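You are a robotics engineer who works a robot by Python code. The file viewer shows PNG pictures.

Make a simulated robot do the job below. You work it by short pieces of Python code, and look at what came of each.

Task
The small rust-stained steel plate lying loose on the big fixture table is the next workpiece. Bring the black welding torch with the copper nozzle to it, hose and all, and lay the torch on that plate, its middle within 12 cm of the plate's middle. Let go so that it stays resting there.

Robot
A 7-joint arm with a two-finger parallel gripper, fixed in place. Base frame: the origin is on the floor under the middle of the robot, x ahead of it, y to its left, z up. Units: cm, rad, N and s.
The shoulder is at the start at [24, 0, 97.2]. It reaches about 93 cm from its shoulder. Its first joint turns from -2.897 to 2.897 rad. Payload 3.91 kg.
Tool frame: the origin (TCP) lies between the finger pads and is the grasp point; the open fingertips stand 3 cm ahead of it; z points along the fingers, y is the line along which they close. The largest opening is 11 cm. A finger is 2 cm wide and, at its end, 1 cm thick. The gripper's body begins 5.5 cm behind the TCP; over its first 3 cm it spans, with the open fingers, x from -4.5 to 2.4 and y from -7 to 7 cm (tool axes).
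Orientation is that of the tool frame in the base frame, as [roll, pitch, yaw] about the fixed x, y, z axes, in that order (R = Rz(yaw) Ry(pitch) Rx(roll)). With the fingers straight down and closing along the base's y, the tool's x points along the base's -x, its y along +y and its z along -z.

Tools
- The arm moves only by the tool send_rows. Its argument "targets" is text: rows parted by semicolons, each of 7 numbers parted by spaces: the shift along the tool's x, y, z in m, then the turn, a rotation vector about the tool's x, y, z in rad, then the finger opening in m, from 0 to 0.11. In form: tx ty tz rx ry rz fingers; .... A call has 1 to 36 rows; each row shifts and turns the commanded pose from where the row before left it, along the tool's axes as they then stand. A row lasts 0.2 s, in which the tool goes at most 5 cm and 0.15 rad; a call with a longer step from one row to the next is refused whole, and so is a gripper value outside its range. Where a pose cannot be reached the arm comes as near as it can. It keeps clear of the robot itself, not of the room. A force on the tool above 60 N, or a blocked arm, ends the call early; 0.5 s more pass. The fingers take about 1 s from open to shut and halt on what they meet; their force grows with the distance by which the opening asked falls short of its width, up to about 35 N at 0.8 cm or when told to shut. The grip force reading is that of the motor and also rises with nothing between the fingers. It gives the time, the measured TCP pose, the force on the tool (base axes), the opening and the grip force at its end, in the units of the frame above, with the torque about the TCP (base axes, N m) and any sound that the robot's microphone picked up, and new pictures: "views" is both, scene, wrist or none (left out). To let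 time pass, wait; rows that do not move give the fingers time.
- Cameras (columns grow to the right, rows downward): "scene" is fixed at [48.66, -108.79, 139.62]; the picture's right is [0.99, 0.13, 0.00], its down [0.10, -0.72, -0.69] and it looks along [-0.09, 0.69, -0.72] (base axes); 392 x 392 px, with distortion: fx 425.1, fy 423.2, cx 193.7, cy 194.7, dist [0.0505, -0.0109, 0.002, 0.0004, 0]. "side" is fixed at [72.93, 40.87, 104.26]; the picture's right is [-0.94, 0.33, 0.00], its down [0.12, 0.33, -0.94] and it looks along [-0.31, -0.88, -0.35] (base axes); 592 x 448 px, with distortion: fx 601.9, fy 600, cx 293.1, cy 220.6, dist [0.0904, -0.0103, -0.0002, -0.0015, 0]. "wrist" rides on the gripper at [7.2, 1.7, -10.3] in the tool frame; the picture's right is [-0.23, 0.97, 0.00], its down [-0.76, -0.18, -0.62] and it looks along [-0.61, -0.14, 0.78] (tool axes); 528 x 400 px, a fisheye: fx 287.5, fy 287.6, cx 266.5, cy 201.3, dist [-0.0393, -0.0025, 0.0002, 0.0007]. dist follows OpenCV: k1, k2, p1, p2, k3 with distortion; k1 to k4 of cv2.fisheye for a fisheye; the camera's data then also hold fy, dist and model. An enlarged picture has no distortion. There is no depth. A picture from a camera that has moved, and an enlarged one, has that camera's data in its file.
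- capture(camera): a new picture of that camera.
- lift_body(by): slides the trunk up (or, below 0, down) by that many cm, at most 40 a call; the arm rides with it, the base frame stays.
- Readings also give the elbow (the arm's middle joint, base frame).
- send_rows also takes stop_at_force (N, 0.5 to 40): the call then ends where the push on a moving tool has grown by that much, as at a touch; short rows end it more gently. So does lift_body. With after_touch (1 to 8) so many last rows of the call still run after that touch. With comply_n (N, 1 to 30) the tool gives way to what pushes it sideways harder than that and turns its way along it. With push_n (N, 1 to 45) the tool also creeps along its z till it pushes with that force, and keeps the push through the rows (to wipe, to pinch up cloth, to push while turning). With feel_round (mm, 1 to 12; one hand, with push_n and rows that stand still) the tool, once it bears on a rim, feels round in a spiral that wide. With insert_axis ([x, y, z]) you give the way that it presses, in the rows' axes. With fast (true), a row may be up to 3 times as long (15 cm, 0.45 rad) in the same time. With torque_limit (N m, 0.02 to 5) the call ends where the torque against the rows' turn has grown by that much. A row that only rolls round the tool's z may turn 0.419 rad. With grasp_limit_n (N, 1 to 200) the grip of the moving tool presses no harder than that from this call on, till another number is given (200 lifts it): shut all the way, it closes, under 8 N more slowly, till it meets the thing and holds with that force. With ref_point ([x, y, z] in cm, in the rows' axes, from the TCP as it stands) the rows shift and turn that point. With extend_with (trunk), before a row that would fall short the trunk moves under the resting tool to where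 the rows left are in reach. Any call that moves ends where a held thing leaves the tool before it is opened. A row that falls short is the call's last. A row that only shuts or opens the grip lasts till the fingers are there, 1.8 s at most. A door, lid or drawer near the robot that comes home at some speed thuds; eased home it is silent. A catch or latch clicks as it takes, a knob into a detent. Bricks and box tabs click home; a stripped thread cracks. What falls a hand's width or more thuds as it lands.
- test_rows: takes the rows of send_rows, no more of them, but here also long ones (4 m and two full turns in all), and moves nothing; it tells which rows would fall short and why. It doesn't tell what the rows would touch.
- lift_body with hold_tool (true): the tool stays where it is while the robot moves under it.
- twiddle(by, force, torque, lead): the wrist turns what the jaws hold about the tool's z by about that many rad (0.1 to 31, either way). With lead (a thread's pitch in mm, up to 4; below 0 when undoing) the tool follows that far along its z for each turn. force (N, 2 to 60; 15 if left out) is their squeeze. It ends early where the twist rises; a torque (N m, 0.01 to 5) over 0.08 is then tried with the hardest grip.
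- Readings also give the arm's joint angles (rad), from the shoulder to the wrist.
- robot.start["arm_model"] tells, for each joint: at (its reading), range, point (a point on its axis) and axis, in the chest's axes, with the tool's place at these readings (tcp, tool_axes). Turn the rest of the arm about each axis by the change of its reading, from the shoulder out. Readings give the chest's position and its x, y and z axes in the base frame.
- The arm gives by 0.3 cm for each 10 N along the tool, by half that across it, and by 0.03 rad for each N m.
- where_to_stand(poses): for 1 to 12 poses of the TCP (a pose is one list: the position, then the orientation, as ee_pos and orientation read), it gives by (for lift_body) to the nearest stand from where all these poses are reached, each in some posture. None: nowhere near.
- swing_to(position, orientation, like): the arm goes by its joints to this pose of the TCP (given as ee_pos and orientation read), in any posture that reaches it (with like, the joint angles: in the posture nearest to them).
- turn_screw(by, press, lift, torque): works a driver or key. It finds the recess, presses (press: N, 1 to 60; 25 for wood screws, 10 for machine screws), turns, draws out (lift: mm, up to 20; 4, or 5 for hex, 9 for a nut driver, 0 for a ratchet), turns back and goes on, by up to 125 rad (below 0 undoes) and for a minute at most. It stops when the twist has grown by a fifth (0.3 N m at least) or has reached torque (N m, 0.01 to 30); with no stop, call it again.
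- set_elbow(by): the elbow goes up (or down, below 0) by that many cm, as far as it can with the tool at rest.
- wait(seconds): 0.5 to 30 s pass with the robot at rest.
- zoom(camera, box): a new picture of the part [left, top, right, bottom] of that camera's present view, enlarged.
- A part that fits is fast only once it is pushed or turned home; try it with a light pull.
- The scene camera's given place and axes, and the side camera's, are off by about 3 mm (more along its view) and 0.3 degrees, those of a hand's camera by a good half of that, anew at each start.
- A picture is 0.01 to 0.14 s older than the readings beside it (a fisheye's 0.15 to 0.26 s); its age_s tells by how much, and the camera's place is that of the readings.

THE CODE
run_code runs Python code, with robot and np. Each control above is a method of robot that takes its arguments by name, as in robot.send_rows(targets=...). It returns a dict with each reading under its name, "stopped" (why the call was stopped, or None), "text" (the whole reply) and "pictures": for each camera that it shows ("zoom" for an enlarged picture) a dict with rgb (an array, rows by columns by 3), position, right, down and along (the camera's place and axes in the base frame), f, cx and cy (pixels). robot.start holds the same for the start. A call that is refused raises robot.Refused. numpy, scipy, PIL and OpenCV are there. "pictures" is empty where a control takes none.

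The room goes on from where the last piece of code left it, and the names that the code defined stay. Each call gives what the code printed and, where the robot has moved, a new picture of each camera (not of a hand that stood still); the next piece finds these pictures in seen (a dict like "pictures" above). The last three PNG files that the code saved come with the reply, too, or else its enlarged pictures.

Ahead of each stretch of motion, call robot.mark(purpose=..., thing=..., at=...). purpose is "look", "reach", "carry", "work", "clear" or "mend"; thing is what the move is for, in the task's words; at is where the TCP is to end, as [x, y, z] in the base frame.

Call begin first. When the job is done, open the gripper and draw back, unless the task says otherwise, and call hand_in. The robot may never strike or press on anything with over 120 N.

Request:
begin()

```text
The code runs in /workdir/runs/start0.
t: 0.0
ee_pos: [10.31, -46.72, 86.14]
orientation: [-3.141, 0.0, -3.141]
ft_force: [0.9, 0.5, 0.7]
moment: [0.01, -0.02, -0.01]
finger_gap: 10.97
gripper_force: 0.0
joint angles: [0.941, 1.656, 1.393, 1.824, 1.442, 1.721, 0.36]
elbow: [42.4, -30.87, 100.95]
trunk travel left (down, up): [-48.7, 19.6]
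chest position: [14.04, 0.04, 97.15]
chest axes: [[1.0, 0.0, 0.0], [0.0, 1.0, 0.0], [0.0, 0.0, 1.0]]
at 0 s; pictures: scene, wrist, side
```

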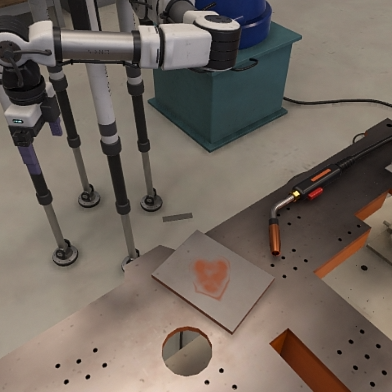

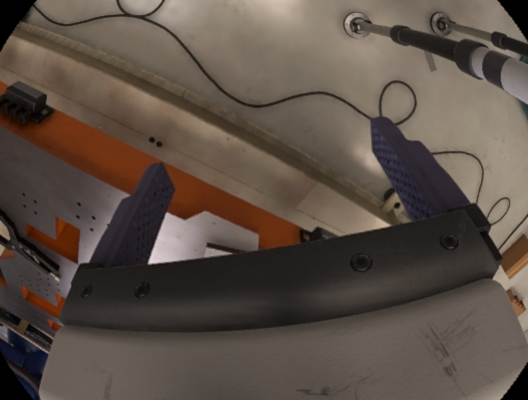

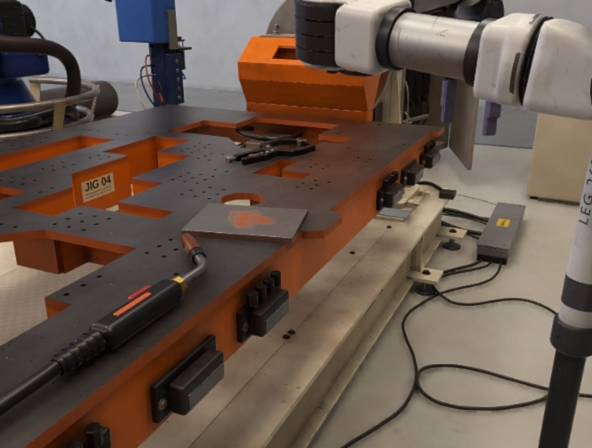

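```python
print(robot.start.keys())
for k,v in robot.start.items():
    if k not in('pictures',): print(k, v)
for k,p in robot.start['pictures'].items():
    print(k,{a:b for a,b in p.items() if a!='rgb'})
from PIL import Image
for k in ('scene','side'):
    im=Image.fromarray(robot.start['pictures'][k]['rgb']); im.resize((im.width*2,im.height*2),Image.LANCZOS).save(k+'.png')
```

```text
dict_keys(['stopped', 'text', 't', 'ee_pos', 'orientation', 'ft_force', 'moment', 'finger_gap', 'gripper_force', 'joint angles', 'elbow', 'trunk travel left (down, up)', 'chest position', 'chest axes', 'pictures', 'arm_model'])
stopped None
text t: 0.0
ee_pos: [10.31, -46.72, 86.14]
orientation: [-3.141, 0.0, -3.141]
ft_force: [0.9, 0.5, 0.7]
moment: [0.01, -0.02, -0.01]
finger_gap: 10.97
gripper_force: 0.0
joint angles: [0.941, 1.656, 1.393, 1.824, 1.442, 1.721, 0.36]
elbow: [42.4, -30.87, 100.95]
trunk travel left (down, up): [-48.7, 19.6]
chest position: [14.04, 0.04, 97.15]
chest axes: [[1.0, 0.0, 0.0], [0.0, 1.0, 0.0], [0.0, 0.0, 1.0]]
t 0.0
ee_pos [10.31, -46.72, 86.14]
orientation [-3.141, 0.0, -3.141]
ft_force [0.9, 0.5, 0.7]
moment [0.01, -0.02, -0.01]
finger_gap 10.97
gripper_force 0.0
joint angles [0.941, 1.656, 1.393, 1.824, 1.442, 1.721, 0.36]
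elbow [42.4, -30.87, 100.95]
trunk travel left (down, up) [-48.7, 19.6]
chest position [14.04, 0.04, 97.15]
chest axes [[1.0, 0.0, 0.0], [0.0, 1.0, 0.0], [0.0, 0.0, 1.0]]
arm_model {'at': [0.94038, 1.65597, 1.39295, 1.82387, 1.44234, 1.72037, 0.36041], 'range': [[-2.86234, 2.86234], [-1.15192, 2.16421], [-2.56563, 2.56563], [0.03491, 2.56563], [-2.86234, 2.86234], [-2.00713, 2.00713], [-3.00197, 3.00197]], 'point': [[10.0, 0.0, 10.0], [10.0, 0.0, 0.0], [16.34, -8.69, 0.92], [28.31, -30.98, 3.69], [18.95, -38.24, 5.85], [-3.71, -46.77, 9.51], [-3.71, -46.77, 2.51]], 'axis': [[0.0, 0.0, -1.0], [-0.8077, -0.5895, 0.0], [0.5874, -0.8048, 0.0851], [-0.0935, -0.172, -0.9807], [-0.9253, -0.3485, 0.1493], [0.3524, -0.9358, -0.0001], [-0.0004, -0.0001, -1.0]], 'slides': [False, False, False, False, False, False, False], 'tcp': [-3.71, -46.77, -10.99], 'tool_axes': [[-1.0, 0.0002, 0.0004], [0.0002, 1.0, -0.0001], [-0.0004, -0.0001, -1.0]]}
scene {'position': array([  48.66, -108.79,  139.62]), 'right': array([0.9909, 0.1343, 0.    ]), 'down': array([ 0.0971, -0.7161, -0.6913]), 'along': array([-0.0929,  0.685 , -0.7226]), 'f': 425.1, 'cx': 193.7, 'cy': 194.7, 'fy': 423.2, 'dist': array([ 0.0505, -0.0109,  0.002 ,  0.0004,  0.    ]), 'model': 'radial', 'age_s': 0.11}
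wrist {'position': array([  2.89, -45.01,  96.53]), 'right': array([2.284e-01, 9.736e-01, 2.000e-04]), 'down': array([ 0.761 , -0.1786,  0.6237]), 'along': array([ 0.6073, -0.1424, -0.7817]), 'f': 287.5, 'cx': 266.5, 'cy': 201.3, 'fy': 287.6, 'dist': array([-0.0393, -0.0025,  0.0002,  0.0007]), 'model': 'fisheye', 'age_s': 0.184}
side {'position': array([ 72.93,  40.87, 104.26]), 'right': array([-0.9425,  0.3341,  0.    ]), 'down': array([ 0.1158,  0.3267, -0.938 ]), 'along': array([-0.3134, -0.8841, -0.3466]), 'f': 601.9, 'cx': 293.1, 'cy': 220.6, 'fy': 600.0, 'dist': array([ 0.0904, -0.0103, -0.0002, -0.0015,  0.    ]), 'model': 'radial', 'age_s': 0.096}
at 0 s; pictures: scene.png, side.png
```

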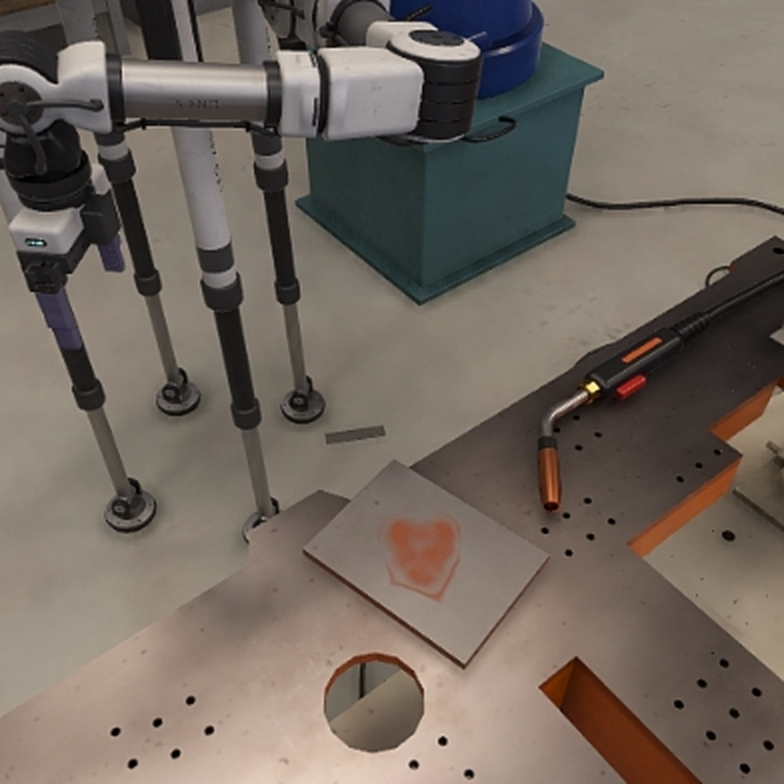

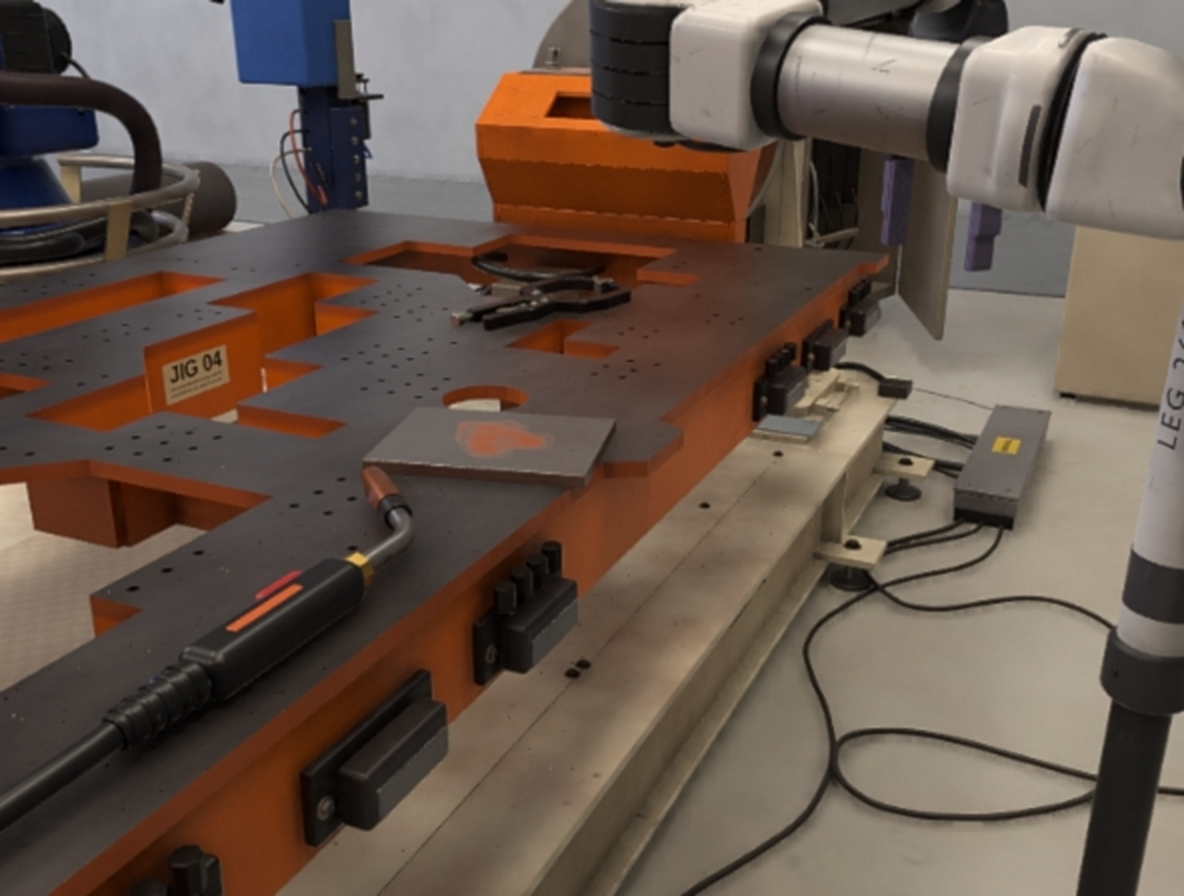

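```python
Z={}
def zm(name,cam,box):
    r=robot.zoom(camera=cam,box=box); p=r['pictures']['zoom']; Z[name]=p
    Image.fromarray(p['rgb']).save(name+'.png'); print(name,p['rgb'].shape,{a:b for a,b in p.items() if a!='rgb'})
zm('s_t','scene',[255,120,392,262])
zm('d_t','side',[0,210,240,430])
zm('s_p','scene',[140,210,290,345])
```

```text
s_t (392, 392, 3) {'position': array([  48.66, -108.79,  139.62]), 'right': array([0.9909, 0.1343, 0.    ]), 'down': array([ 0.0971, -0.7161, -0.6913]), 'along': array([-0.0929,  0.685 , -0.7226]), 'f': 1171.3, 'cx': -154.3, 'cy': 206.3, 'age_s': 0.11}
d_t (450, 592, 3) {'position': array([ 72.93,  40.87, 104.26]), 'right': array([-0.9425,  0.3341,  0.    ]), 'down': array([ 0.1158,  0.3267, -0.938 ]), 'along': array([-0.3134, -0.8841, -0.3466]), 'f': 1241.3, 'cx': 617.5, 'cy': 21.9, 'age_s': 0.096}
s_p (392, 392, 3) {'position': array([  48.66, -108.79,  139.62]), 'right': array([0.9909, 0.1343, 0.    ]), 'down': array([ 0.0971, -0.7161, -0.6913]), 'along': array([-0.0929,  0.685 , -0.7226]), 'f': 1113.5, 'cx': 140.4, 'cy': -20.2, 'age_s': 0.11}
at 0 s; pictures: s_t.png, d_t.png, s_p.png
```

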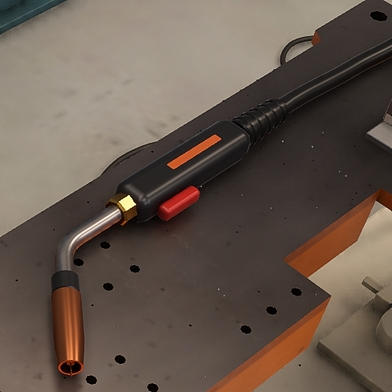

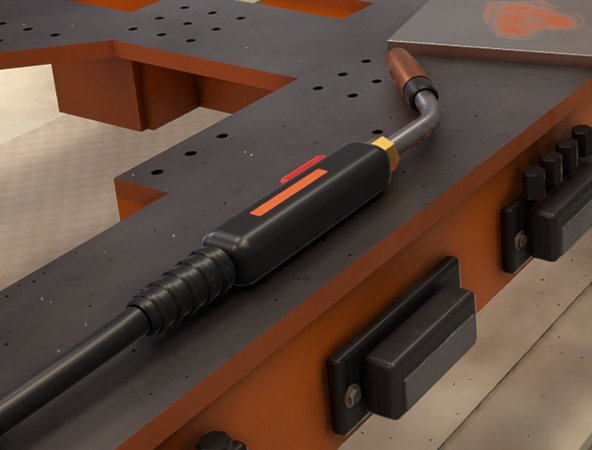

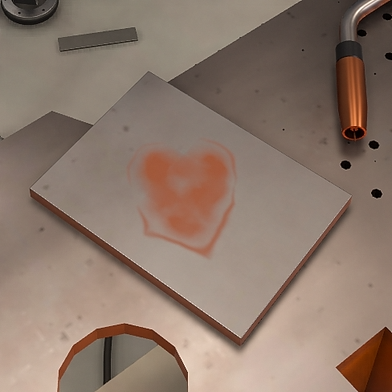

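```python
zm('d_p','side',[170,180,330,280])
zm('s_h','scene',[330,90,392,190])
zm('d_h','side',[0,330,130,448])
```

```text
d_p (450, 592, 3) {'position': array([ 72.93,  40.87, 104.26]), 'right': array([-0.9425,  0.3341,  0.    ]), 'down': array([ 0.1158,  0.3267, -0.938 ]), 'along': array([-0.3134, -0.8841, -0.3466]), 'f': 2235.4, 'cx': 455.0, 'cy': 190.1, 'age_s': 0.096}
s_h (392, 392, 3) {'position': array([  48.66, -108.79,  139.62]), 'right': array([0.9909, 0.1343, 0.    ]), 'down': array([ 0.0971, -0.7161, -0.6913]), 'along': array([-0.0929,  0.685 , -0.7226]), 'f': 1670.3, 'cx': -387.0, 'cy': 410.7, 'age_s': 0.11}
d_h (450, 592, 3) {'position': array([ 72.93,  40.87, 104.26]), 'right': array([-0.9425,  0.3341,  0.    ]), 'down': array([ 0.1158,  0.3267, -0.938 ]), 'along': array([-0.3134, -0.8841, -0.3466]), 'f': 2325.1, 'cx': 1156.6, 'cy': -414.4, 'age_s': 0.096}
at 0 s; pictures: d_p.png, s_h.png, d_h.png
```

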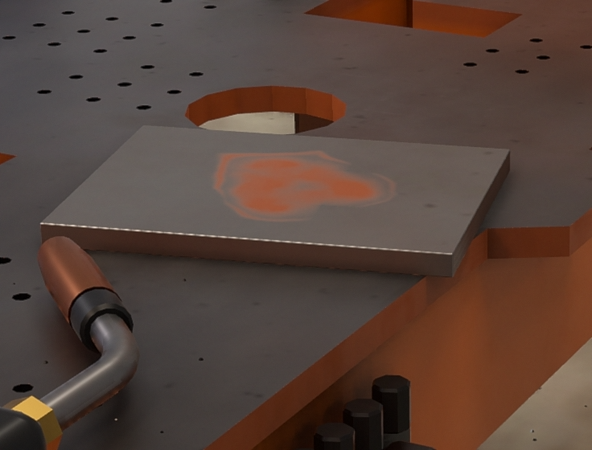

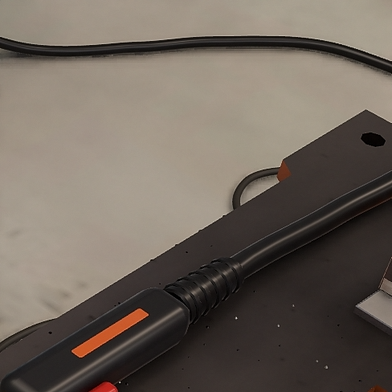

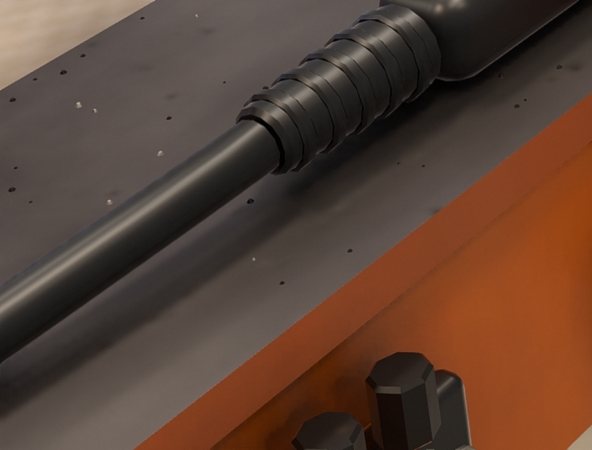

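```python
import cv2
def ray(p,uv):
    u,v=uv
    if 'dist' in p and p.get('model') is not None:
        K=np.array([[p['f'],0,p['cx']],[0,p['fy'],p['cy']],[0,0,1.]])
        pt=np.array([[[u,v]]],float)
        if p['model']=='fisheye': x,y=cv2.fisheye.undistortPoints(pt,K,np.array(p['dist']))[0,0]
        else: x,y=cv2.undistortPoints(pt,K,np.array(p['dist']))[0,0]
    else:
        x=(u-p['cx'])/p['f']; y=(v-p['cy'])/p.get('fy',p['f'])
    d=x*np.array(p['right'])+y*np.array(p['down'])+np.array(p['along'])
    return np.array(p['position'],float),d/np.linalg.norm(d)
def tri(*obs):
    A=np.zeros((3,3));b=np.zeros(3);R=[ray(p,uv) for p,uv in obs]
    for o,d in R:
        M=np.eye(3)-np.outer(d,d);A+=M;b+=M@o
    X=np.linalg.solve(A,b)
    return X.round(2),[round(float(np.linalg.norm(np.cross(X-o,d))),2) for o,d in R]
def onz(p,uv,z):
    o,d=ray(p,uv);return (o+d*(z-o[2])/d[2]).round(2)
def proj(p,X):
    X=np.atleast_2d(np.array(X,float))-np.array(p['position'])
    c=np.stack([X@p['right'],X@p['down'],X@p['along']],1)
    K=np.array([[p['f'],0,p['cx']],[0,p.get('fy',p['f']),p['cy']],[0,0,1.]])
    if p.get('model')=='fisheye':
        return cv2.fisheye.projectPoints(c[None],np.zeros(3),np.zeros(3),K,np.array(p['dist']))[0][0]
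    return cv2.projectPoints(c,np.zeros(3),np.zeros(3),K,np.array(p.get('dist',np.zeros(5)),float))[0][:,0]
P={}
for n,a,b in [('A',(149,71),(453,254)),('B',(351,199),(41,223)),('C',(243,339),(142,126)),('D',(29,189),(510,150))]:
    P[n]=tri((Z['s_p'],a),(Z['d_p'],b)); print(n,P[n])
for n,a,b in [('lab_f',(170,166),(322,171)),('lab_r',(218,137),(255,214)),('nut',(124,208),(384,153)),('strainend',(283,106),(139,319)),('collar',(65,280),(420,90)),('tip',(70,366),(397,56))]:
    print(n,tri((Z['s_t'],a),(Z['d_t'],b)))
for n,a,b in [('h1',(296,292),(157,172)),('h2',(271,310),(191,153)),('h3',(246,329),(222,136)),('corner',(331,295),(114,178))]:
    print(n,tri((Z['s_t'],a),(Z['d_t'],b)))
```

```text
A (array([ 41.21, -49.27,  65.77]), [0.13, 0.13])
B (array([ 58.35, -59.78,  65.73]), [0.09, 0.09])
C (array([ 50.84, -72.34,  65.77]), [0.15, 0.15])
D (array([ 33.47, -62.17,  65.69]), [0.12, 0.12])
lab_f (array([ 66.96, -32.2 ,  67.95]), [0.03, 0.03])
lab_r (array([ 71.42, -27.84,  67.96]), [0.02, 0.02])
nut (array([ 62.75, -36.45,  66.53]), [0.32, 0.32])
strainend (array([ 78.17, -21.01,  66.49]), [0.11, 0.11])
collar (array([ 58.1 , -45.6 ,  66.82]), [0.06, 0.06])
tip (array([ 58.48, -53.9 ,  66.5 ]), [0.03, 0.03])
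h1 (array([ 77.26, -42.47,  64.68]), [0.01, 0.01])
h2 (array([ 74.96, -44.73,  64.71]), [0.02, 0.02])
h3 (array([ 72.74, -46.97,  64.69]), [0.04, 0.04])
corner (array([ 80.05, -42.45,  64.71]), [0.02, 0.02])
at 0 s; pictures: none, as the robot has not moved
```

```python
def ortho(p,z,x0,x1,y0,y1,s=8,name=None):
    xs=np.arange(x0,x1,1/s);ys=np.arange(y1,y0,-1/s)
    X,Y=np.meshgrid(xs,ys);W=np.stack([X.ravel(),Y.ravel(),np.full(X.size,z)],1)
    uv=proj(p,W).astype(np.float32)
    dep=(W-p['position'])@p['along'];uv[dep<1]=-10
    im=cv2.remap(p['rgb'],uv[:,0].reshape(X.shape),uv[:,1].reshape(X.shape),cv2.INTER_CUBIC)
    im=np.ascontiguousarray((255*(im/255.)**0.7).astype(np.uint8))
    st=10 if s<15 else 5
    for x in range(int(np.ceil(x0/st)*st),int(x1),st):
        cv2.line(im,(int((x-x0)*s),0),(int((x-x0)*s),im.shape[0]),(0,200,0),1);cv2.putText(im,str(x),(int((x-x0)*s)+2,12),0,.4,(255,255,0))
    for y in range(int(np.ceil(y0/st)*st),int(y1),st):
        cv2.line(im,(0,int((y1-y)*s)),(im.shape[1],int((y1-y)*s)),(0,200,0),1);cv2.putText(im,str(y),(2,int((y1-y)*s)-2),0,.4,(255,255,0))
    if name: Image.fromarray(im).save(name+'.png')
    return im
ortho(robot.start['pictures']['scene'],65.5,15,110,-90,5,8,'o_scene')
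zm('s_g','scene',[285,150,355,215])
zm('d_g','side',[70,262,200,365])
```

```text
s_g (392, 392, 3) {'position': array([  48.66, -108.79,  139.62]), 'right': array([0.9909, 0.1343, 0.    ]), 'down': array([ 0.0971, -0.7161, -0.6913]), 'along': array([-0.0929,  0.685 , -0.7226]), 'f': 2410.2, 'cx': -516.0, 'cy': 265.5, 'age_s': 0.11}
d_g (450, 592, 3) {'position': array([ 72.93,  40.87, 104.26]), 'right': array([-0.9425,  0.3341,  0.    ]), 'down': array([ 0.1158,  0.3267, -0.938 ]), 'along': array([-0.3134, -0.8841, -0.3466]), 'f': 2638.1, 'cx': 980.5, 'cy': -179.9, 'age_s': 0.096}
at 0 s; pictures: o_scene.png, s_g.png, d_g.png
```

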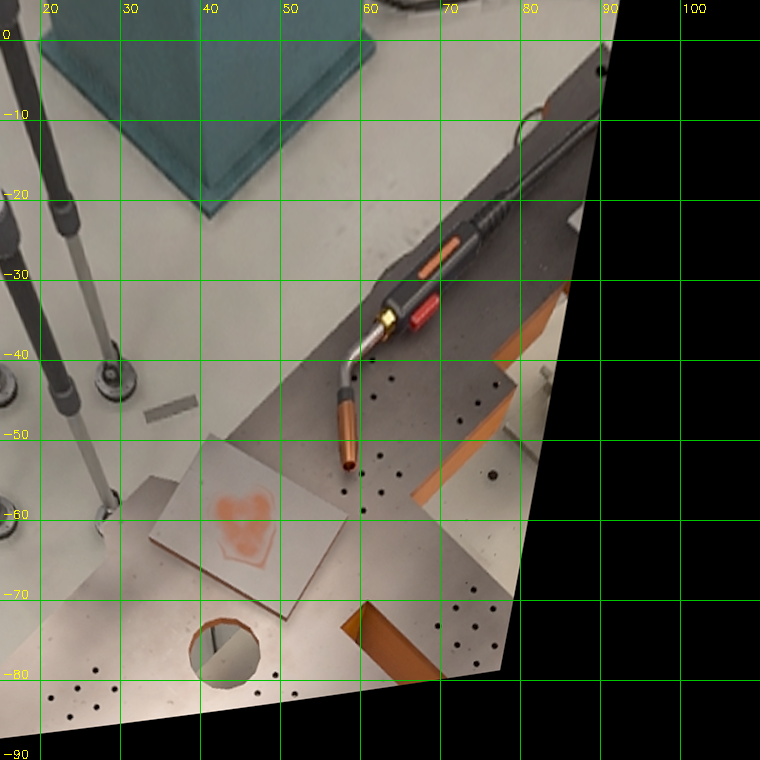

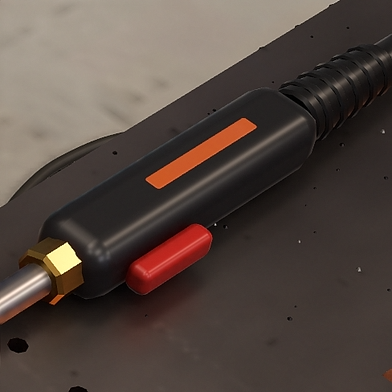

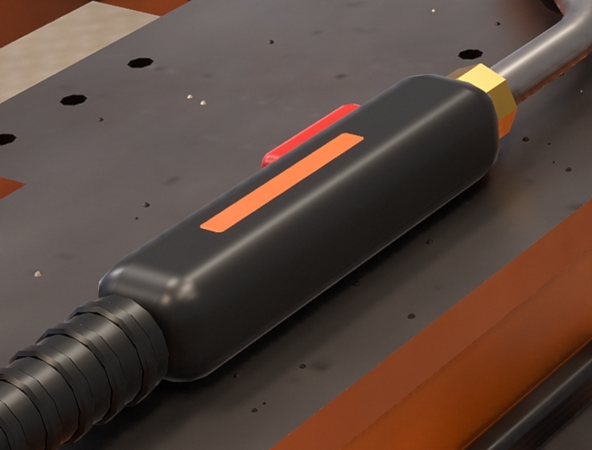

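```python
L=[]
for n,a,b in [('lf_left',(145,179),(365,138)),('lf_right',(158,189),(345,133)),('lr_left',(244,117),(220,233)),('lr_right',(256,126),(199,227))]:
    r=tri((Z['s_g'],a),(Z['d_g'],b));L.append(r[0]);print(n,r)
L=np.array(L);lc=L.mean(0);ax=(L[2]+L[3]-L[0]-L[1]);ax/=np.linalg.norm(ax);print(lc,ax,np.degrees(np.arctan2(ax[1],ax[0])))
u=np.array([1,1,0])/2**.5;w=np.array([-1,1,0])/2**.5
def loc(X): return np.round([(X-lc)@u,(X-lc)@w,X[2]],2)
for n,a,b in [('trig_f',(135,270),(352,105)),('trig_r',(203,229),(270,157))]:
    r=tri((Z['s_g'],a),(Z['d_g'],b));print(n,r,loc(r[0]))
# overlay box model
def box(s0,s1,hw,z0,z1,c=0):
    return np.array([[*(lc+s*u+(c+t)*w)[:2],z] for s in(s0,s1) for t in(-hw,hw) for z in(z0,z1)])
E=[(0,1),(2,3),(4,5),(6,7),(0,2),(1,3),(4,6),(5,7),(0,4),(1,5),(2,6),(3,7)]
for n in('s_g','d_g'):
    im=Z[n]['rgb'].copy();im=cv2.resize((255*(im/255.)**.6).astype(np.uint8),None,fx=2,fy=2,interpolation=cv2.INTER_CUBIC)
    uv=proj(Z[n],box(-8,5.5,1.9,64.7,67.9))*2
    for i,j in E: cv2.line(im,tuple(uv[i].astype(int)),tuple(uv[j].astype(int)),(0,255,0),1)
    Image.fromarray(im).save(n+'_o.png')
for X in ([62.75,-36.45,66.5],[78.17,-21.01,66.5],[58.1,-45.6,66.8],[58.48,-53.9,66.5]): print(loc(np.array(X)))
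zm('s_x','scene',[362,150,392,190])
```

```text
lf_left (array([ 66.66, -32.02,  67.95]), [0.01, 0.01])
lf_right (array([ 67.18, -32.56,  67.95]), [0.01, 0.01])
lr_left (array([ 71.18, -27.49,  67.96]), [0.01, 0.01])
lr_right (array([ 71.68, -28.01,  67.97]), [0.04, 0.04])
[ 69.175  -30.02    67.9575] [0.70475697 0.70944493 0.00234398] 45.18993006512558
trig_f (array([ 66.4 , -36.48,  66.91]), [0.17, 0.17]) [-6.53 -2.61 66.91]
trig_r (array([ 69.27, -33.69,  66.95]), [0.08, 0.08]) [-2.53 -2.66 66.95]
[-9.09 -0.   66.5 ]
[1.273e+01 1.000e-02 6.650e+01]
[-18.85  -3.19  66.8 ]
[-24.45  -9.32  66.5 ]
s_x (392, 392, 3) {'position': array([  48.66, -108.79,  139.62]), 'right': array([0.9909, 0.1343, 0.    ]), 'down': array([ 0.0971, -0.7161, -0.6913]), 'along': array([-0.0929,  0.685 , -0.7226]), 'f': 4177.3, 'cx': -1556.1, 'cy': 439.0, 'age_s': 0.11}
at 0 s; pictures: s_g_o.png, d_g_o.png, s_x.png
```

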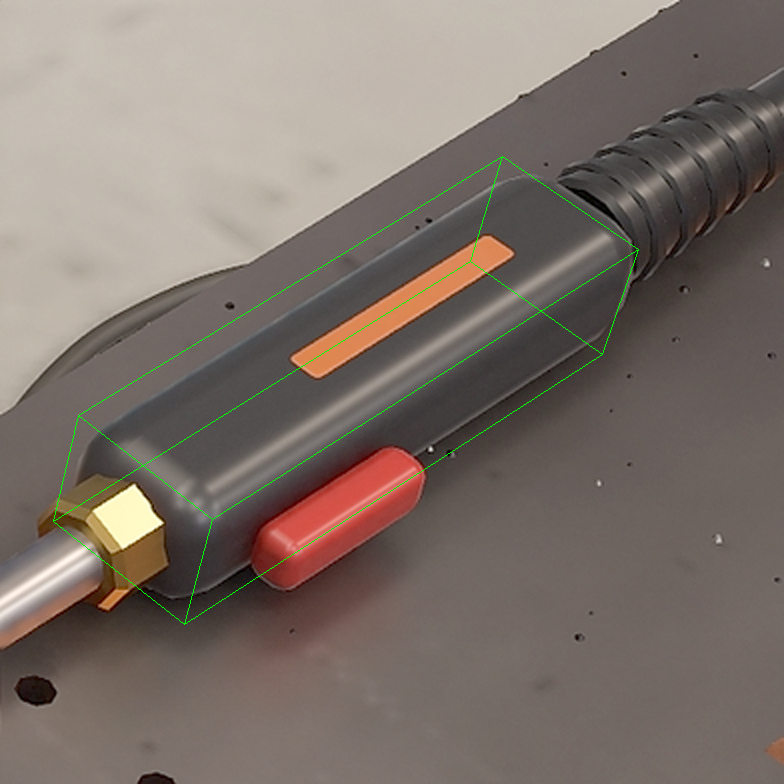

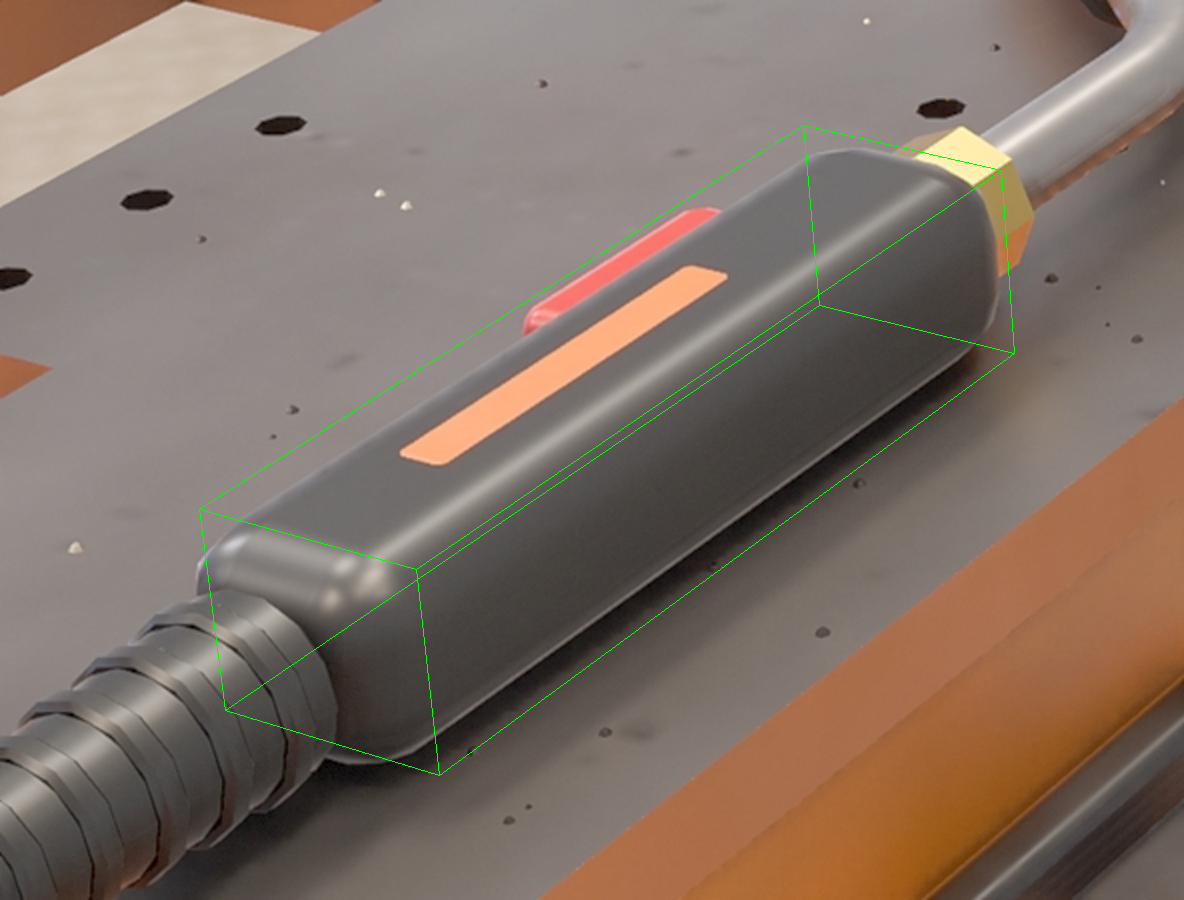

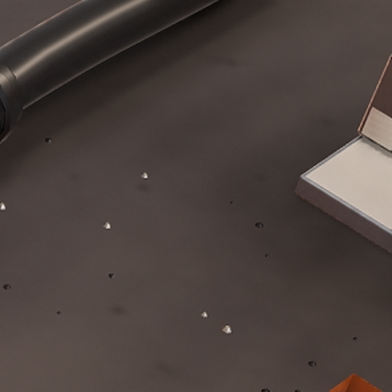

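```python
from scipy.spatial.transform import Rotation as Rot, Slerp
from scipy.interpolate import CubicSpline, PchipInterpolator
def Rdown(yaw_deg): return Rot.from_euler('z',yaw_deg,degrees=True)*Rot.from_matrix(np.diag([-1.,1,-1]))
def pose(r): return np.array(r['ee_pos'],float),Rot.from_euler('xyz',r['orientation'])
def mkrows(p0,R0,seq):
    out=[];p,R=np.array(p0,float),R0
    for q,Q,g in seq:
        d=R.inv().apply(np.array(q)-p)/100;rv=(R.inv()*Q).as_rotvec()
        out.append(' '.join('%.5f'%v for v in [*d,*rv,g/100]));p,R=np.array(q,float),Q
    return '; '.join(out)
def bez(ctrl,n,ease=True):
    ctrl=np.array(ctrl,float);t=np.linspace(0,1,400)[:,None,None]
    c=np.repeat(ctrl[None],400,0)
    while c.shape[1]>1: c=(1-t)*c[:,:-1]+t*c[:,1:]
    c=c[:,0];s=np.r_[0,np.cumsum(np.linalg.norm(np.diff(c,axis=0),axis=1))]
    f=np.arange(1,n+1)/n
    if ease: f=0.25*f+0.75*(3*f**2-2*f**3)
    return np.stack([np.interp(f*s[-1],s,c[:,k]) for k in range(3)],1),f
G=lc+0.7*u;G[2]=68.1
p0,R0=pose(robot.start)
pre=G+[0,0,10]
pts,f=bez([p0,[45,-40,87],G+[0,0,19],pre],20)
sl=Slerp([0,1],Rot.concatenate([R0,Rdown(45.1)]))
seq=[(q,sl(k),11-4*k) for q,k in zip(pts,f)]
print(np.linalg.norm(np.diff(np.r_[[p0],pts],axis=0),axis=1).round(1))
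rowsA=mkrows(p0,R0,seq)
print(robot.test_rows(targets=mkrows(p0,R0,seq+[(G,Rdown(45),7),(G+[0,0,6],Rdown(45),7),([49,-57,74],Rdown(48),7),([49,-57,69],Rdown(48),7)]))['text'])
PC=np.mean([P[k][0] for k in 'ABCD'],0);print(G,PC)
```

```text
[1.2 1.8 2.4 2.9 3.4 3.7 4.  4.2 4.4 4.5 4.5 4.4 4.2 4.  3.7 3.4 2.9 2.4
 1.8 1.2]
every row is in reach
[ 69.66997475 -29.52502525  68.1       ] [ 45.9675 -60.89    65.74  ]
at 0 s; pictures: scene, wrist, side
```

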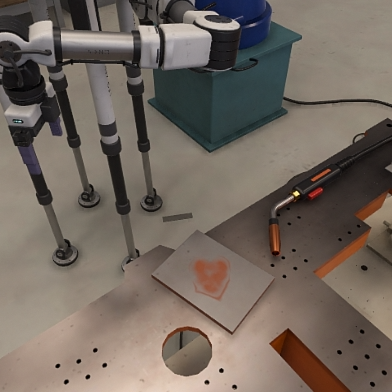

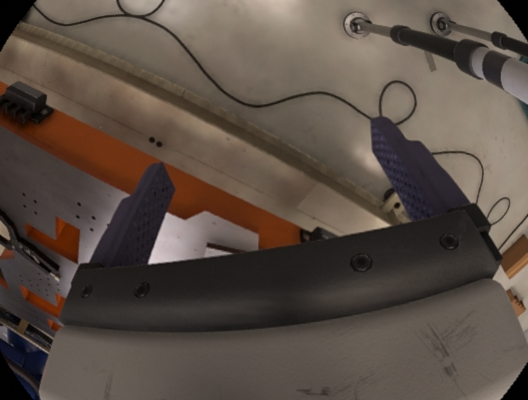

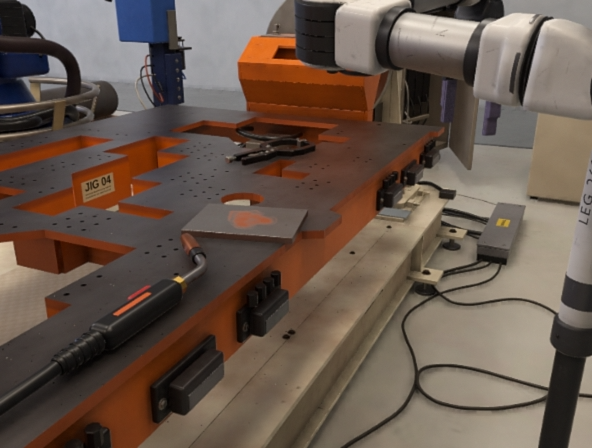

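```python
robot.mark(purpose='reach',thing='black welding torch with the copper nozzle',at=[float(v) for v in G.round(1)])
r=robot.send_rows(targets=rowsA);print(r['text'])
cur=(pre.copy(),Rdown(45.1))
```

```text
t: 4.7
ee_pos: [69.69, -29.64, 78.07]
orientation: [3.141, 0.0, -2.351]
ft_force: [0.3, 0.1, -0.2]
moment: [-0.04, 0.01, 0.02]
finger_gap: 7.0
gripper_force: 0.1
joint angles: [-0.239, 1.567, 1.531, 1.632, 1.573, 1.609, 0.96]
elbow: [60.1, 4.97, 97.44]
joints allow a turn about the tool's z of: [1.92, -3.84]
trunk travel left (down, up): [-48.7, 19.6]
chest position: [14.05, 0.04, 97.17]
chest axes: [[1.0, 0.0, -0.0001], [0.0, 1.0, 0.0], [0.0001, 0.0, 1.0]]
at 5 s; pictures: scene, wrist, side
```

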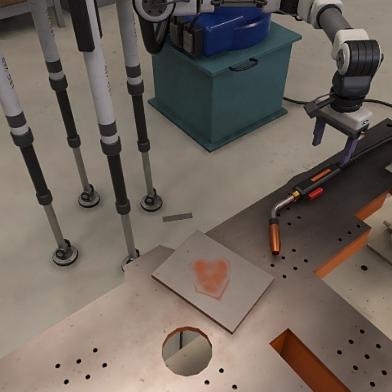

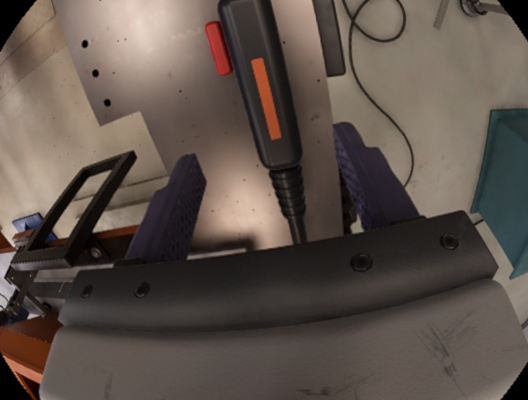

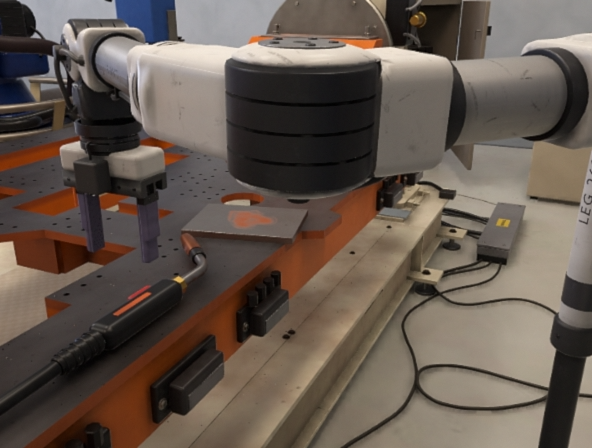

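```python
zm('w1','wrist',[190,0,350,250])
p=Z['w1'];im=p['rgb'].copy()
for q in proj(p,L): cv2.circle(im,tuple(np.round(q).astype(int)),2,(0,255,0),-1)
hsv=cv2.cvtColor(p['rgb'],cv2.COLOR_RGB2HSV);m=((hsv[...,0]>5)&(hsv[...,0]<16)&(hsv[...,1]>150)&(hsv[...,2]>120)).astype(np.uint8)
n,lab,st,ce=cv2.connectedComponentsWithStats(m);k=1+np.argmax(st[1:,4]);ys,xs=np.nonzero(lab==k)
W=np.array([loc(onz(p,(x,y),67.95)) for x,y in zip(xs,ys)]);print(W.min(0),W.max(0),np.polyfit(W[:,0],W[:,1],1))
Image.fromarray(im).save('w1.png')
zm('s_f','scene',[300,110,372,182]);zm('d_f','side',[60,180,180,275])
```

```text
w1 (528, 528, 3) {'position': array([ 63.37, -33.7 ,  88.37]), 'right': array([-5.304e-01,  8.477e-01, -2.000e-04]), 'down': array([0.6632, 0.4151, 0.6228]), 'along': array([ 0.5281,  0.3302, -0.7823]), 'f': 486.9, 'cx': 255.5, 'cy': 441.7, 'age_s': 0.177}
[-3.4  -0.39 67.95] [ 3.19  0.45 67.95] [-0.00250508  0.02233868]
s_f (392, 392, 3) {'position': array([  48.66, -108.79,  139.62]), 'right': array([0.9909, 0.1343, 0.    ]), 'down': array([ 0.0971, -0.7161, -0.6913]), 'along': array([-0.0929,  0.685 , -0.7226]), 'f': 2312.3, 'cx': -572.4, 'cy': 461.3, 'age_s': 0.103}
d_f (450, 592, 3) {'position': array([ 72.93,  40.87, 104.26]), 'right': array([-0.9425,  0.3341,  0.    ]), 'down': array([ 0.1158,  0.3267, -0.938 ]), 'along': array([-0.3134, -0.8841, -0.3466]), 'f': 2857.5, 'cx': 1108.3, 'cy': 192.3, 'age_s': 0.122}
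at 5 s; pictures: w1.png, s_f.png, d_f.png
```

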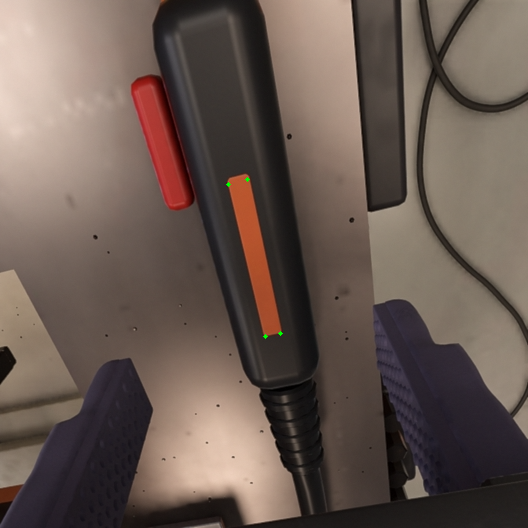

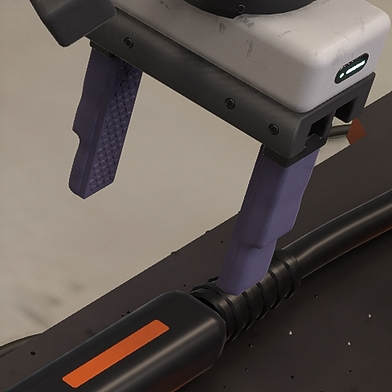

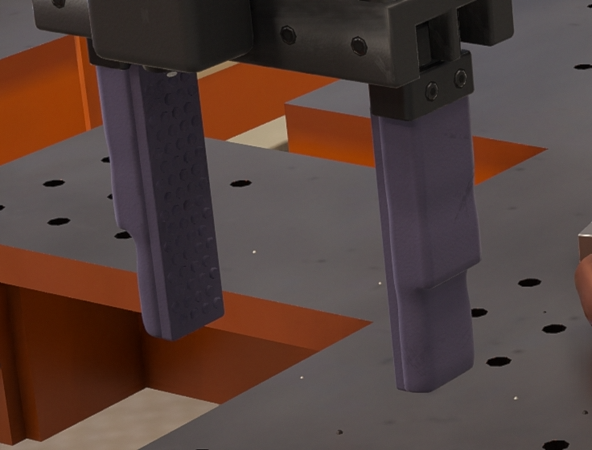

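```python
G[2]=68.2
pts,f=bez([cur[0],G],6)
seq=[(q,cur[1],7) for q in pts]+[(G,cur[1],0)]
r=robot.send_rows(targets=mkrows(*cur,seq));print(r['text'],r['stopped'])
cur=(G.copy(),cur[1])
```

```text
t: 7.5
ee_pos: [69.54, -29.54, 68.13]
orientation: [3.141, -0.002, -2.353]
ft_force: [0.1, 0.6, -0.3]
moment: [0.0, -0.01, 0.0]
finger_gap: 3.78
gripper_force: 35.2
joint angles: [-0.237, 1.449, 1.669, 1.607, 1.696, 1.478, 0.969]
elbow: [59.53, 5.0, 92.59]
joints allow a turn about the tool's z of: [1.92, -4.014]
trunk travel left (down, up): [-48.7, 19.6]
chest position: [14.04, 0.04, 97.17]
chest axes: [[1.0, 0.0, 0.0], [0.0, 1.0, 0.0], [0.0, 0.0, 1.0]] None
at 8 s; pictures: scene, wrist, side
```

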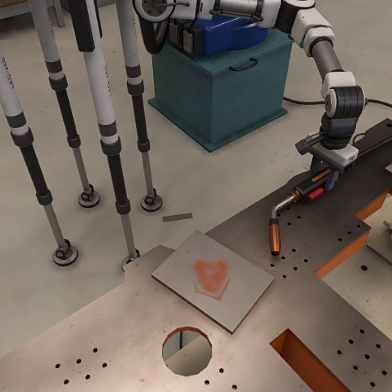

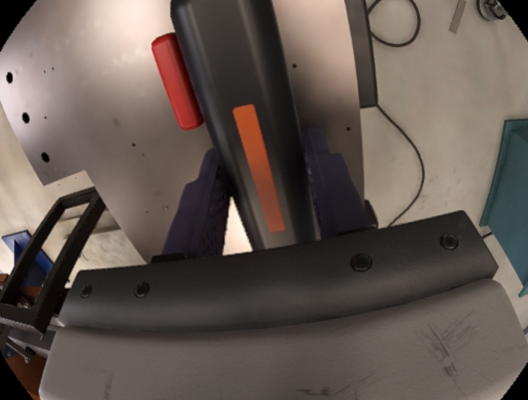

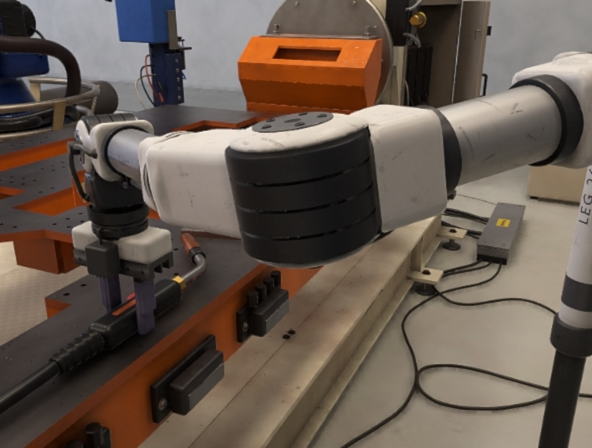

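```python
sd=robot.start['pictures']['side']
print('clamp',[onz(sd,uv,65) for uv in[(226,162),(245,165),(315,152)]])
yaw=50.;u2=np.array([np.cos(np.radians(yaw)),np.sin(np.radians(yaw)),0]);w2=np.array([-u2[1],u2[0],0])
T=PC+2.6*u2+1.0*w2;T[2]=G[2]+1.05;print(T,'tip',T-25*u2-9.3*w2)
robot.mark(purpose='carry',thing='black welding torch with the copper nozzle',at=[float(v) for v in T.round(1)])
M=G-5*u+[0,0,5]
pts,f=bez([G,G+[0,0,5],M],7)
seq=[(q,cur[1],0) for q in pts]
r=robot.send_rows(targets=mkrows(*cur,seq));print(r['text'],r['stopped'])
cur=(M.copy(),cur[1])
```

```text
clamp [array([  39.1 , -105.75,   65.  ]), array([  35.31, -101.31,   65.  ]), array([  13.77, -108.19,   65.  ])]
[ 46.87270334 -58.25549684  69.25      ] tip [ 37.92722642 -83.38453269  69.25      ]
t: 9.4
ee_pos: [66.21, -33.03, 72.79]
orientation: [3.138, 0.0, -2.353]
ft_force: [4.2, 3.3, -6.4]
moment: [0.02, 0.09, -0.02]
finger_gap: 3.78
gripper_force: 35.2
joint angles: [-0.169, 1.515, 1.602, 1.662, 1.628, 1.548, 0.859]
elbow: [60.01, 2.51, 94.78]
joints allow a turn about the tool's z of: [2.094, -4.014]
trunk travel left (down, up): [-48.7, 19.6]
chest position: [14.1, 0.0, 96.75]
chest axes: [[1.0, 0.0, -0.001], [0.0, 1.0, 0.0001], [0.001, -0.0001, 1.0]] None
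at 9 s; pictures: scene, wrist, side
```

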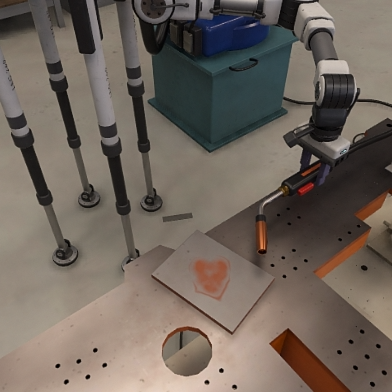

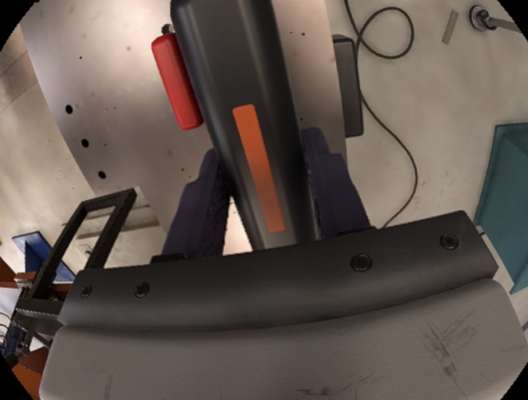

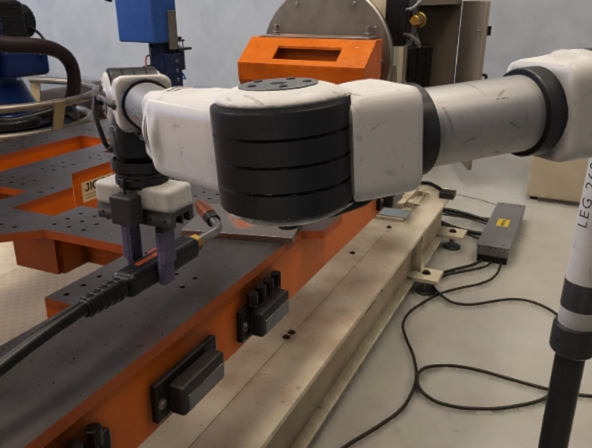

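```python
zm('s_h2','scene',[320,100,392,190]);zm('s_t2','scene',[230,160,330,260]);zm('d_t2','side',[0,180,260,400])
```

```text
s_h2 (392, 392, 3) {'position': array([  48.66, -108.79,  139.62]), 'right': array([0.9909, 0.1343, 0.    ]), 'down': array([ 0.0971, -0.7161, -0.6913]), 'along': array([-0.0929,  0.685 , -0.7226]), 'f': 1854.4, 'cx': -472.9, 'cy': 412.8, 'age_s': 0.114}
s_t2 (392, 392, 3) {'position': array([  48.66, -108.79,  139.62]), 'right': array([0.9909, 0.1343, 0.    ]), 'down': array([ 0.0971, -0.7161, -0.6913]), 'along': array([-0.0929,  0.685 , -0.7226]), 'f': 1662.1, 'cx': -140.0, 'cy': 136.2, 'age_s': 0.114}
d_t2 (450, 592, 3) {'position': array([ 72.93,  40.87, 104.26]), 'right': array([-0.9425,  0.3341,  0.    ]), 'down': array([ 0.1158,  0.3267, -0.938 ]), 'along': array([-0.3134, -0.8841, -0.3466]), 'f': 1236.8, 'cx': 615.2, 'cy': 83.5, 'age_s': 0.099}
at 10 s; pictures: s_h2.png, s_t2.png, d_t2.png
```

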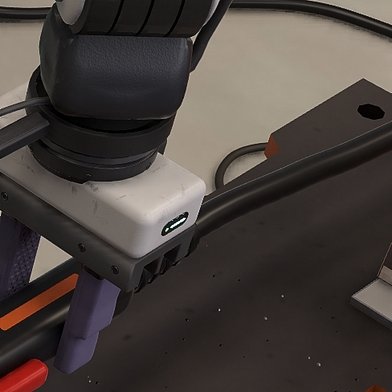

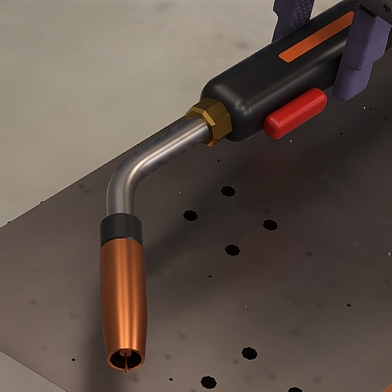

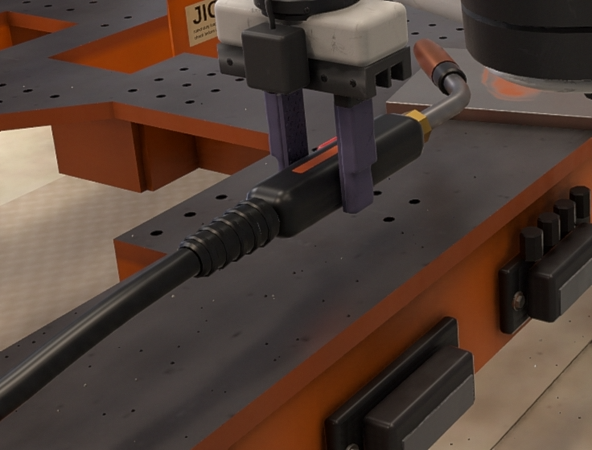

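```python
print('tip',tri((Z['s_t2'],(126,358)),(Z['d_t2'],(423,49))))
print('piece',loc(onz(Z['s_x'],(301,176),65.3)),loc(onz(Z['s_h2'],(350,294),65.3)),loc(onz(Z['s_x'],(359,135),65.3)),loc(onz(Z['w1'],(219,521),65.3)))
print('hose',loc(onz(Z['s_h'],(390,184),65.6)),loc(onz(Z['s_h2'],(390,128),65.6)))
a=robot.start['pictures']['scene']['rgb'][80:200,272:392];b=seen['scene']['rgb'][80:200,272:392]
Image.fromarray(cv2.resize(np.hstack([a,b]),None,fx=4,fy=4,interpolation=cv2.INTER_CUBIC)).save('cmp.png')
```

```text
tip (array([ 55.27, -57.32,  70.97]), [0.02, 0.02])
piece [17.35 -6.5  65.3 ] [17.43 -6.34 65.3 ] [19.92 -6.46 65.3 ] [17.5  -6.68 65.3 ]
hose [29.65 -0.42 65.6 ] [32.59  1.62 65.6 ]
at 10 s; pictures: cmp.png
```

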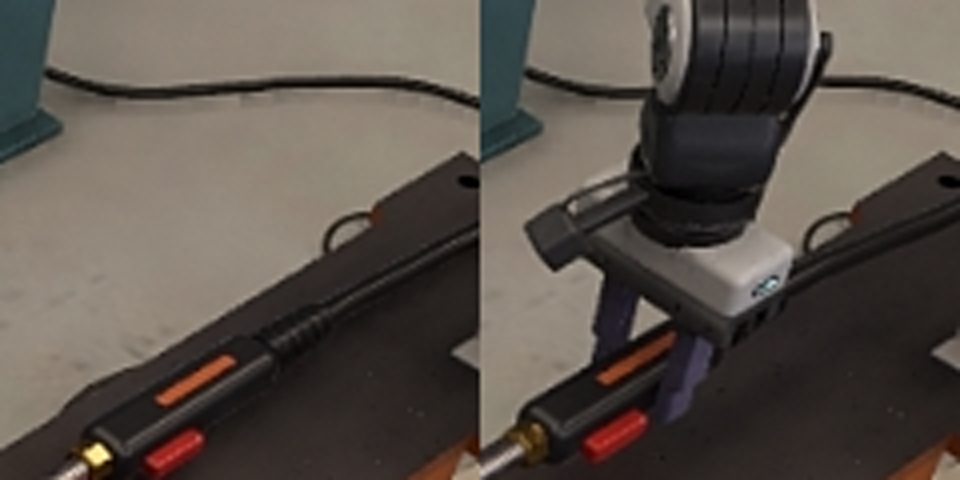

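```python
yaw=49.;u2=np.array([np.cos(np.radians(yaw)),np.sin(np.radians(yaw)),0]);w2=np.array([-u2[1],u2[0],0])
H=T-2.0*u2+[0,0,2.8]
pts,f=bez([cur[0],cur[0]-15*u,H],18)
seq=[(q,Rdown(45.1+(yaw-45.1)*k),0) for q,k in zip(pts,f)]
r=robot.send_rows(targets=mkrows(*cur,seq));print(r['text'],r['stopped'],H)
cur=(H.copy(),Rdown(yaw))
```

```text
t: 13.5
ee_pos: [45.77, -59.78, 71.78]
orientation: [3.14, 0.009, -2.289]
ft_force: [4.4, 4.5, -6.1]
moment: [0.06, -0.1, -0.06]
finger_gap: 3.78
gripper_force: 34.9
joint angles: [0.634, 1.485, 1.583, 1.175, 1.649, 1.536, 0.48]
elbow: [51.07, -23.74, 94.46]
joints allow a turn about the tool's z of: [2.443, -3.491]
trunk travel left (down, up): [-48.7, 19.6]
chest position: [14.09, -0.02, 97.32]
chest axes: [[1.0, 0.0, -0.0006], [0.0, 1.0, 0.0002], [0.0006, -0.0002, 1.0]] None [ 45.56058528 -59.764916    72.05      ]
at 14 s; pictures: scene, wrist, side
```

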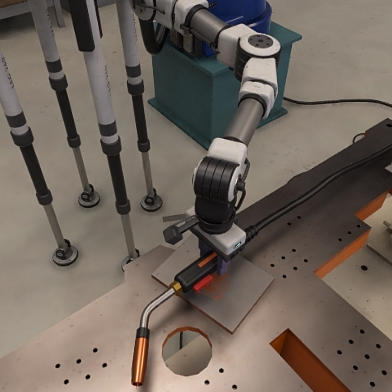

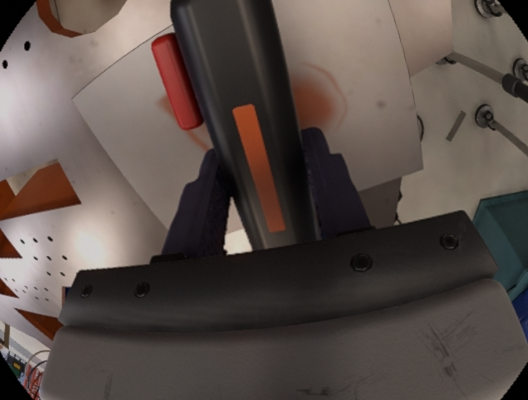

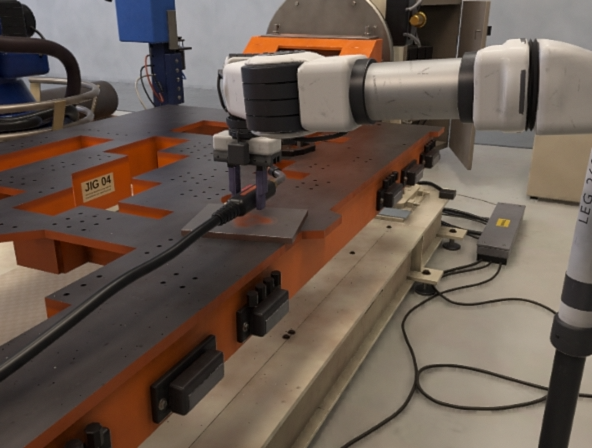

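```python
N=T+[0,0,0.7]
pts,f=bez([cur[0],N],5)
seq=[(q,cur[1],0) for q in pts]
r=robot.send_rows(targets=mkrows(*cur,seq));print(r['text'],r['stopped'],N)
cur=(N.copy(),cur[1])
```

```text
t: 16.7
ee_pos: [46.78, -58.42, 69.7]
orientation: [3.14, 0.007, -2.289]
ft_force: [2.4, 1.5, -6.1]
moment: [0.11, -0.08, 0.03]
finger_gap: 3.78
gripper_force: 35.4
joint angles: [0.586, 1.459, 1.606, 1.218, 1.669, 1.504, 0.478]
elbow: [52.08, -22.8, 92.83]
joints allow a turn about the tool's z of: [2.443, -3.491]
trunk travel left (down, up): [-48.7, 19.6]
chest position: [14.08, -0.02, 97.32]
chest axes: [[1.0, 0.0, -0.0005], [0.0, 1.0, 0.0003], [0.0005, -0.0003, 1.0]] None [ 46.87270334 -58.25549684  69.95      ]
at 17 s; pictures: scene, wrist, side
```

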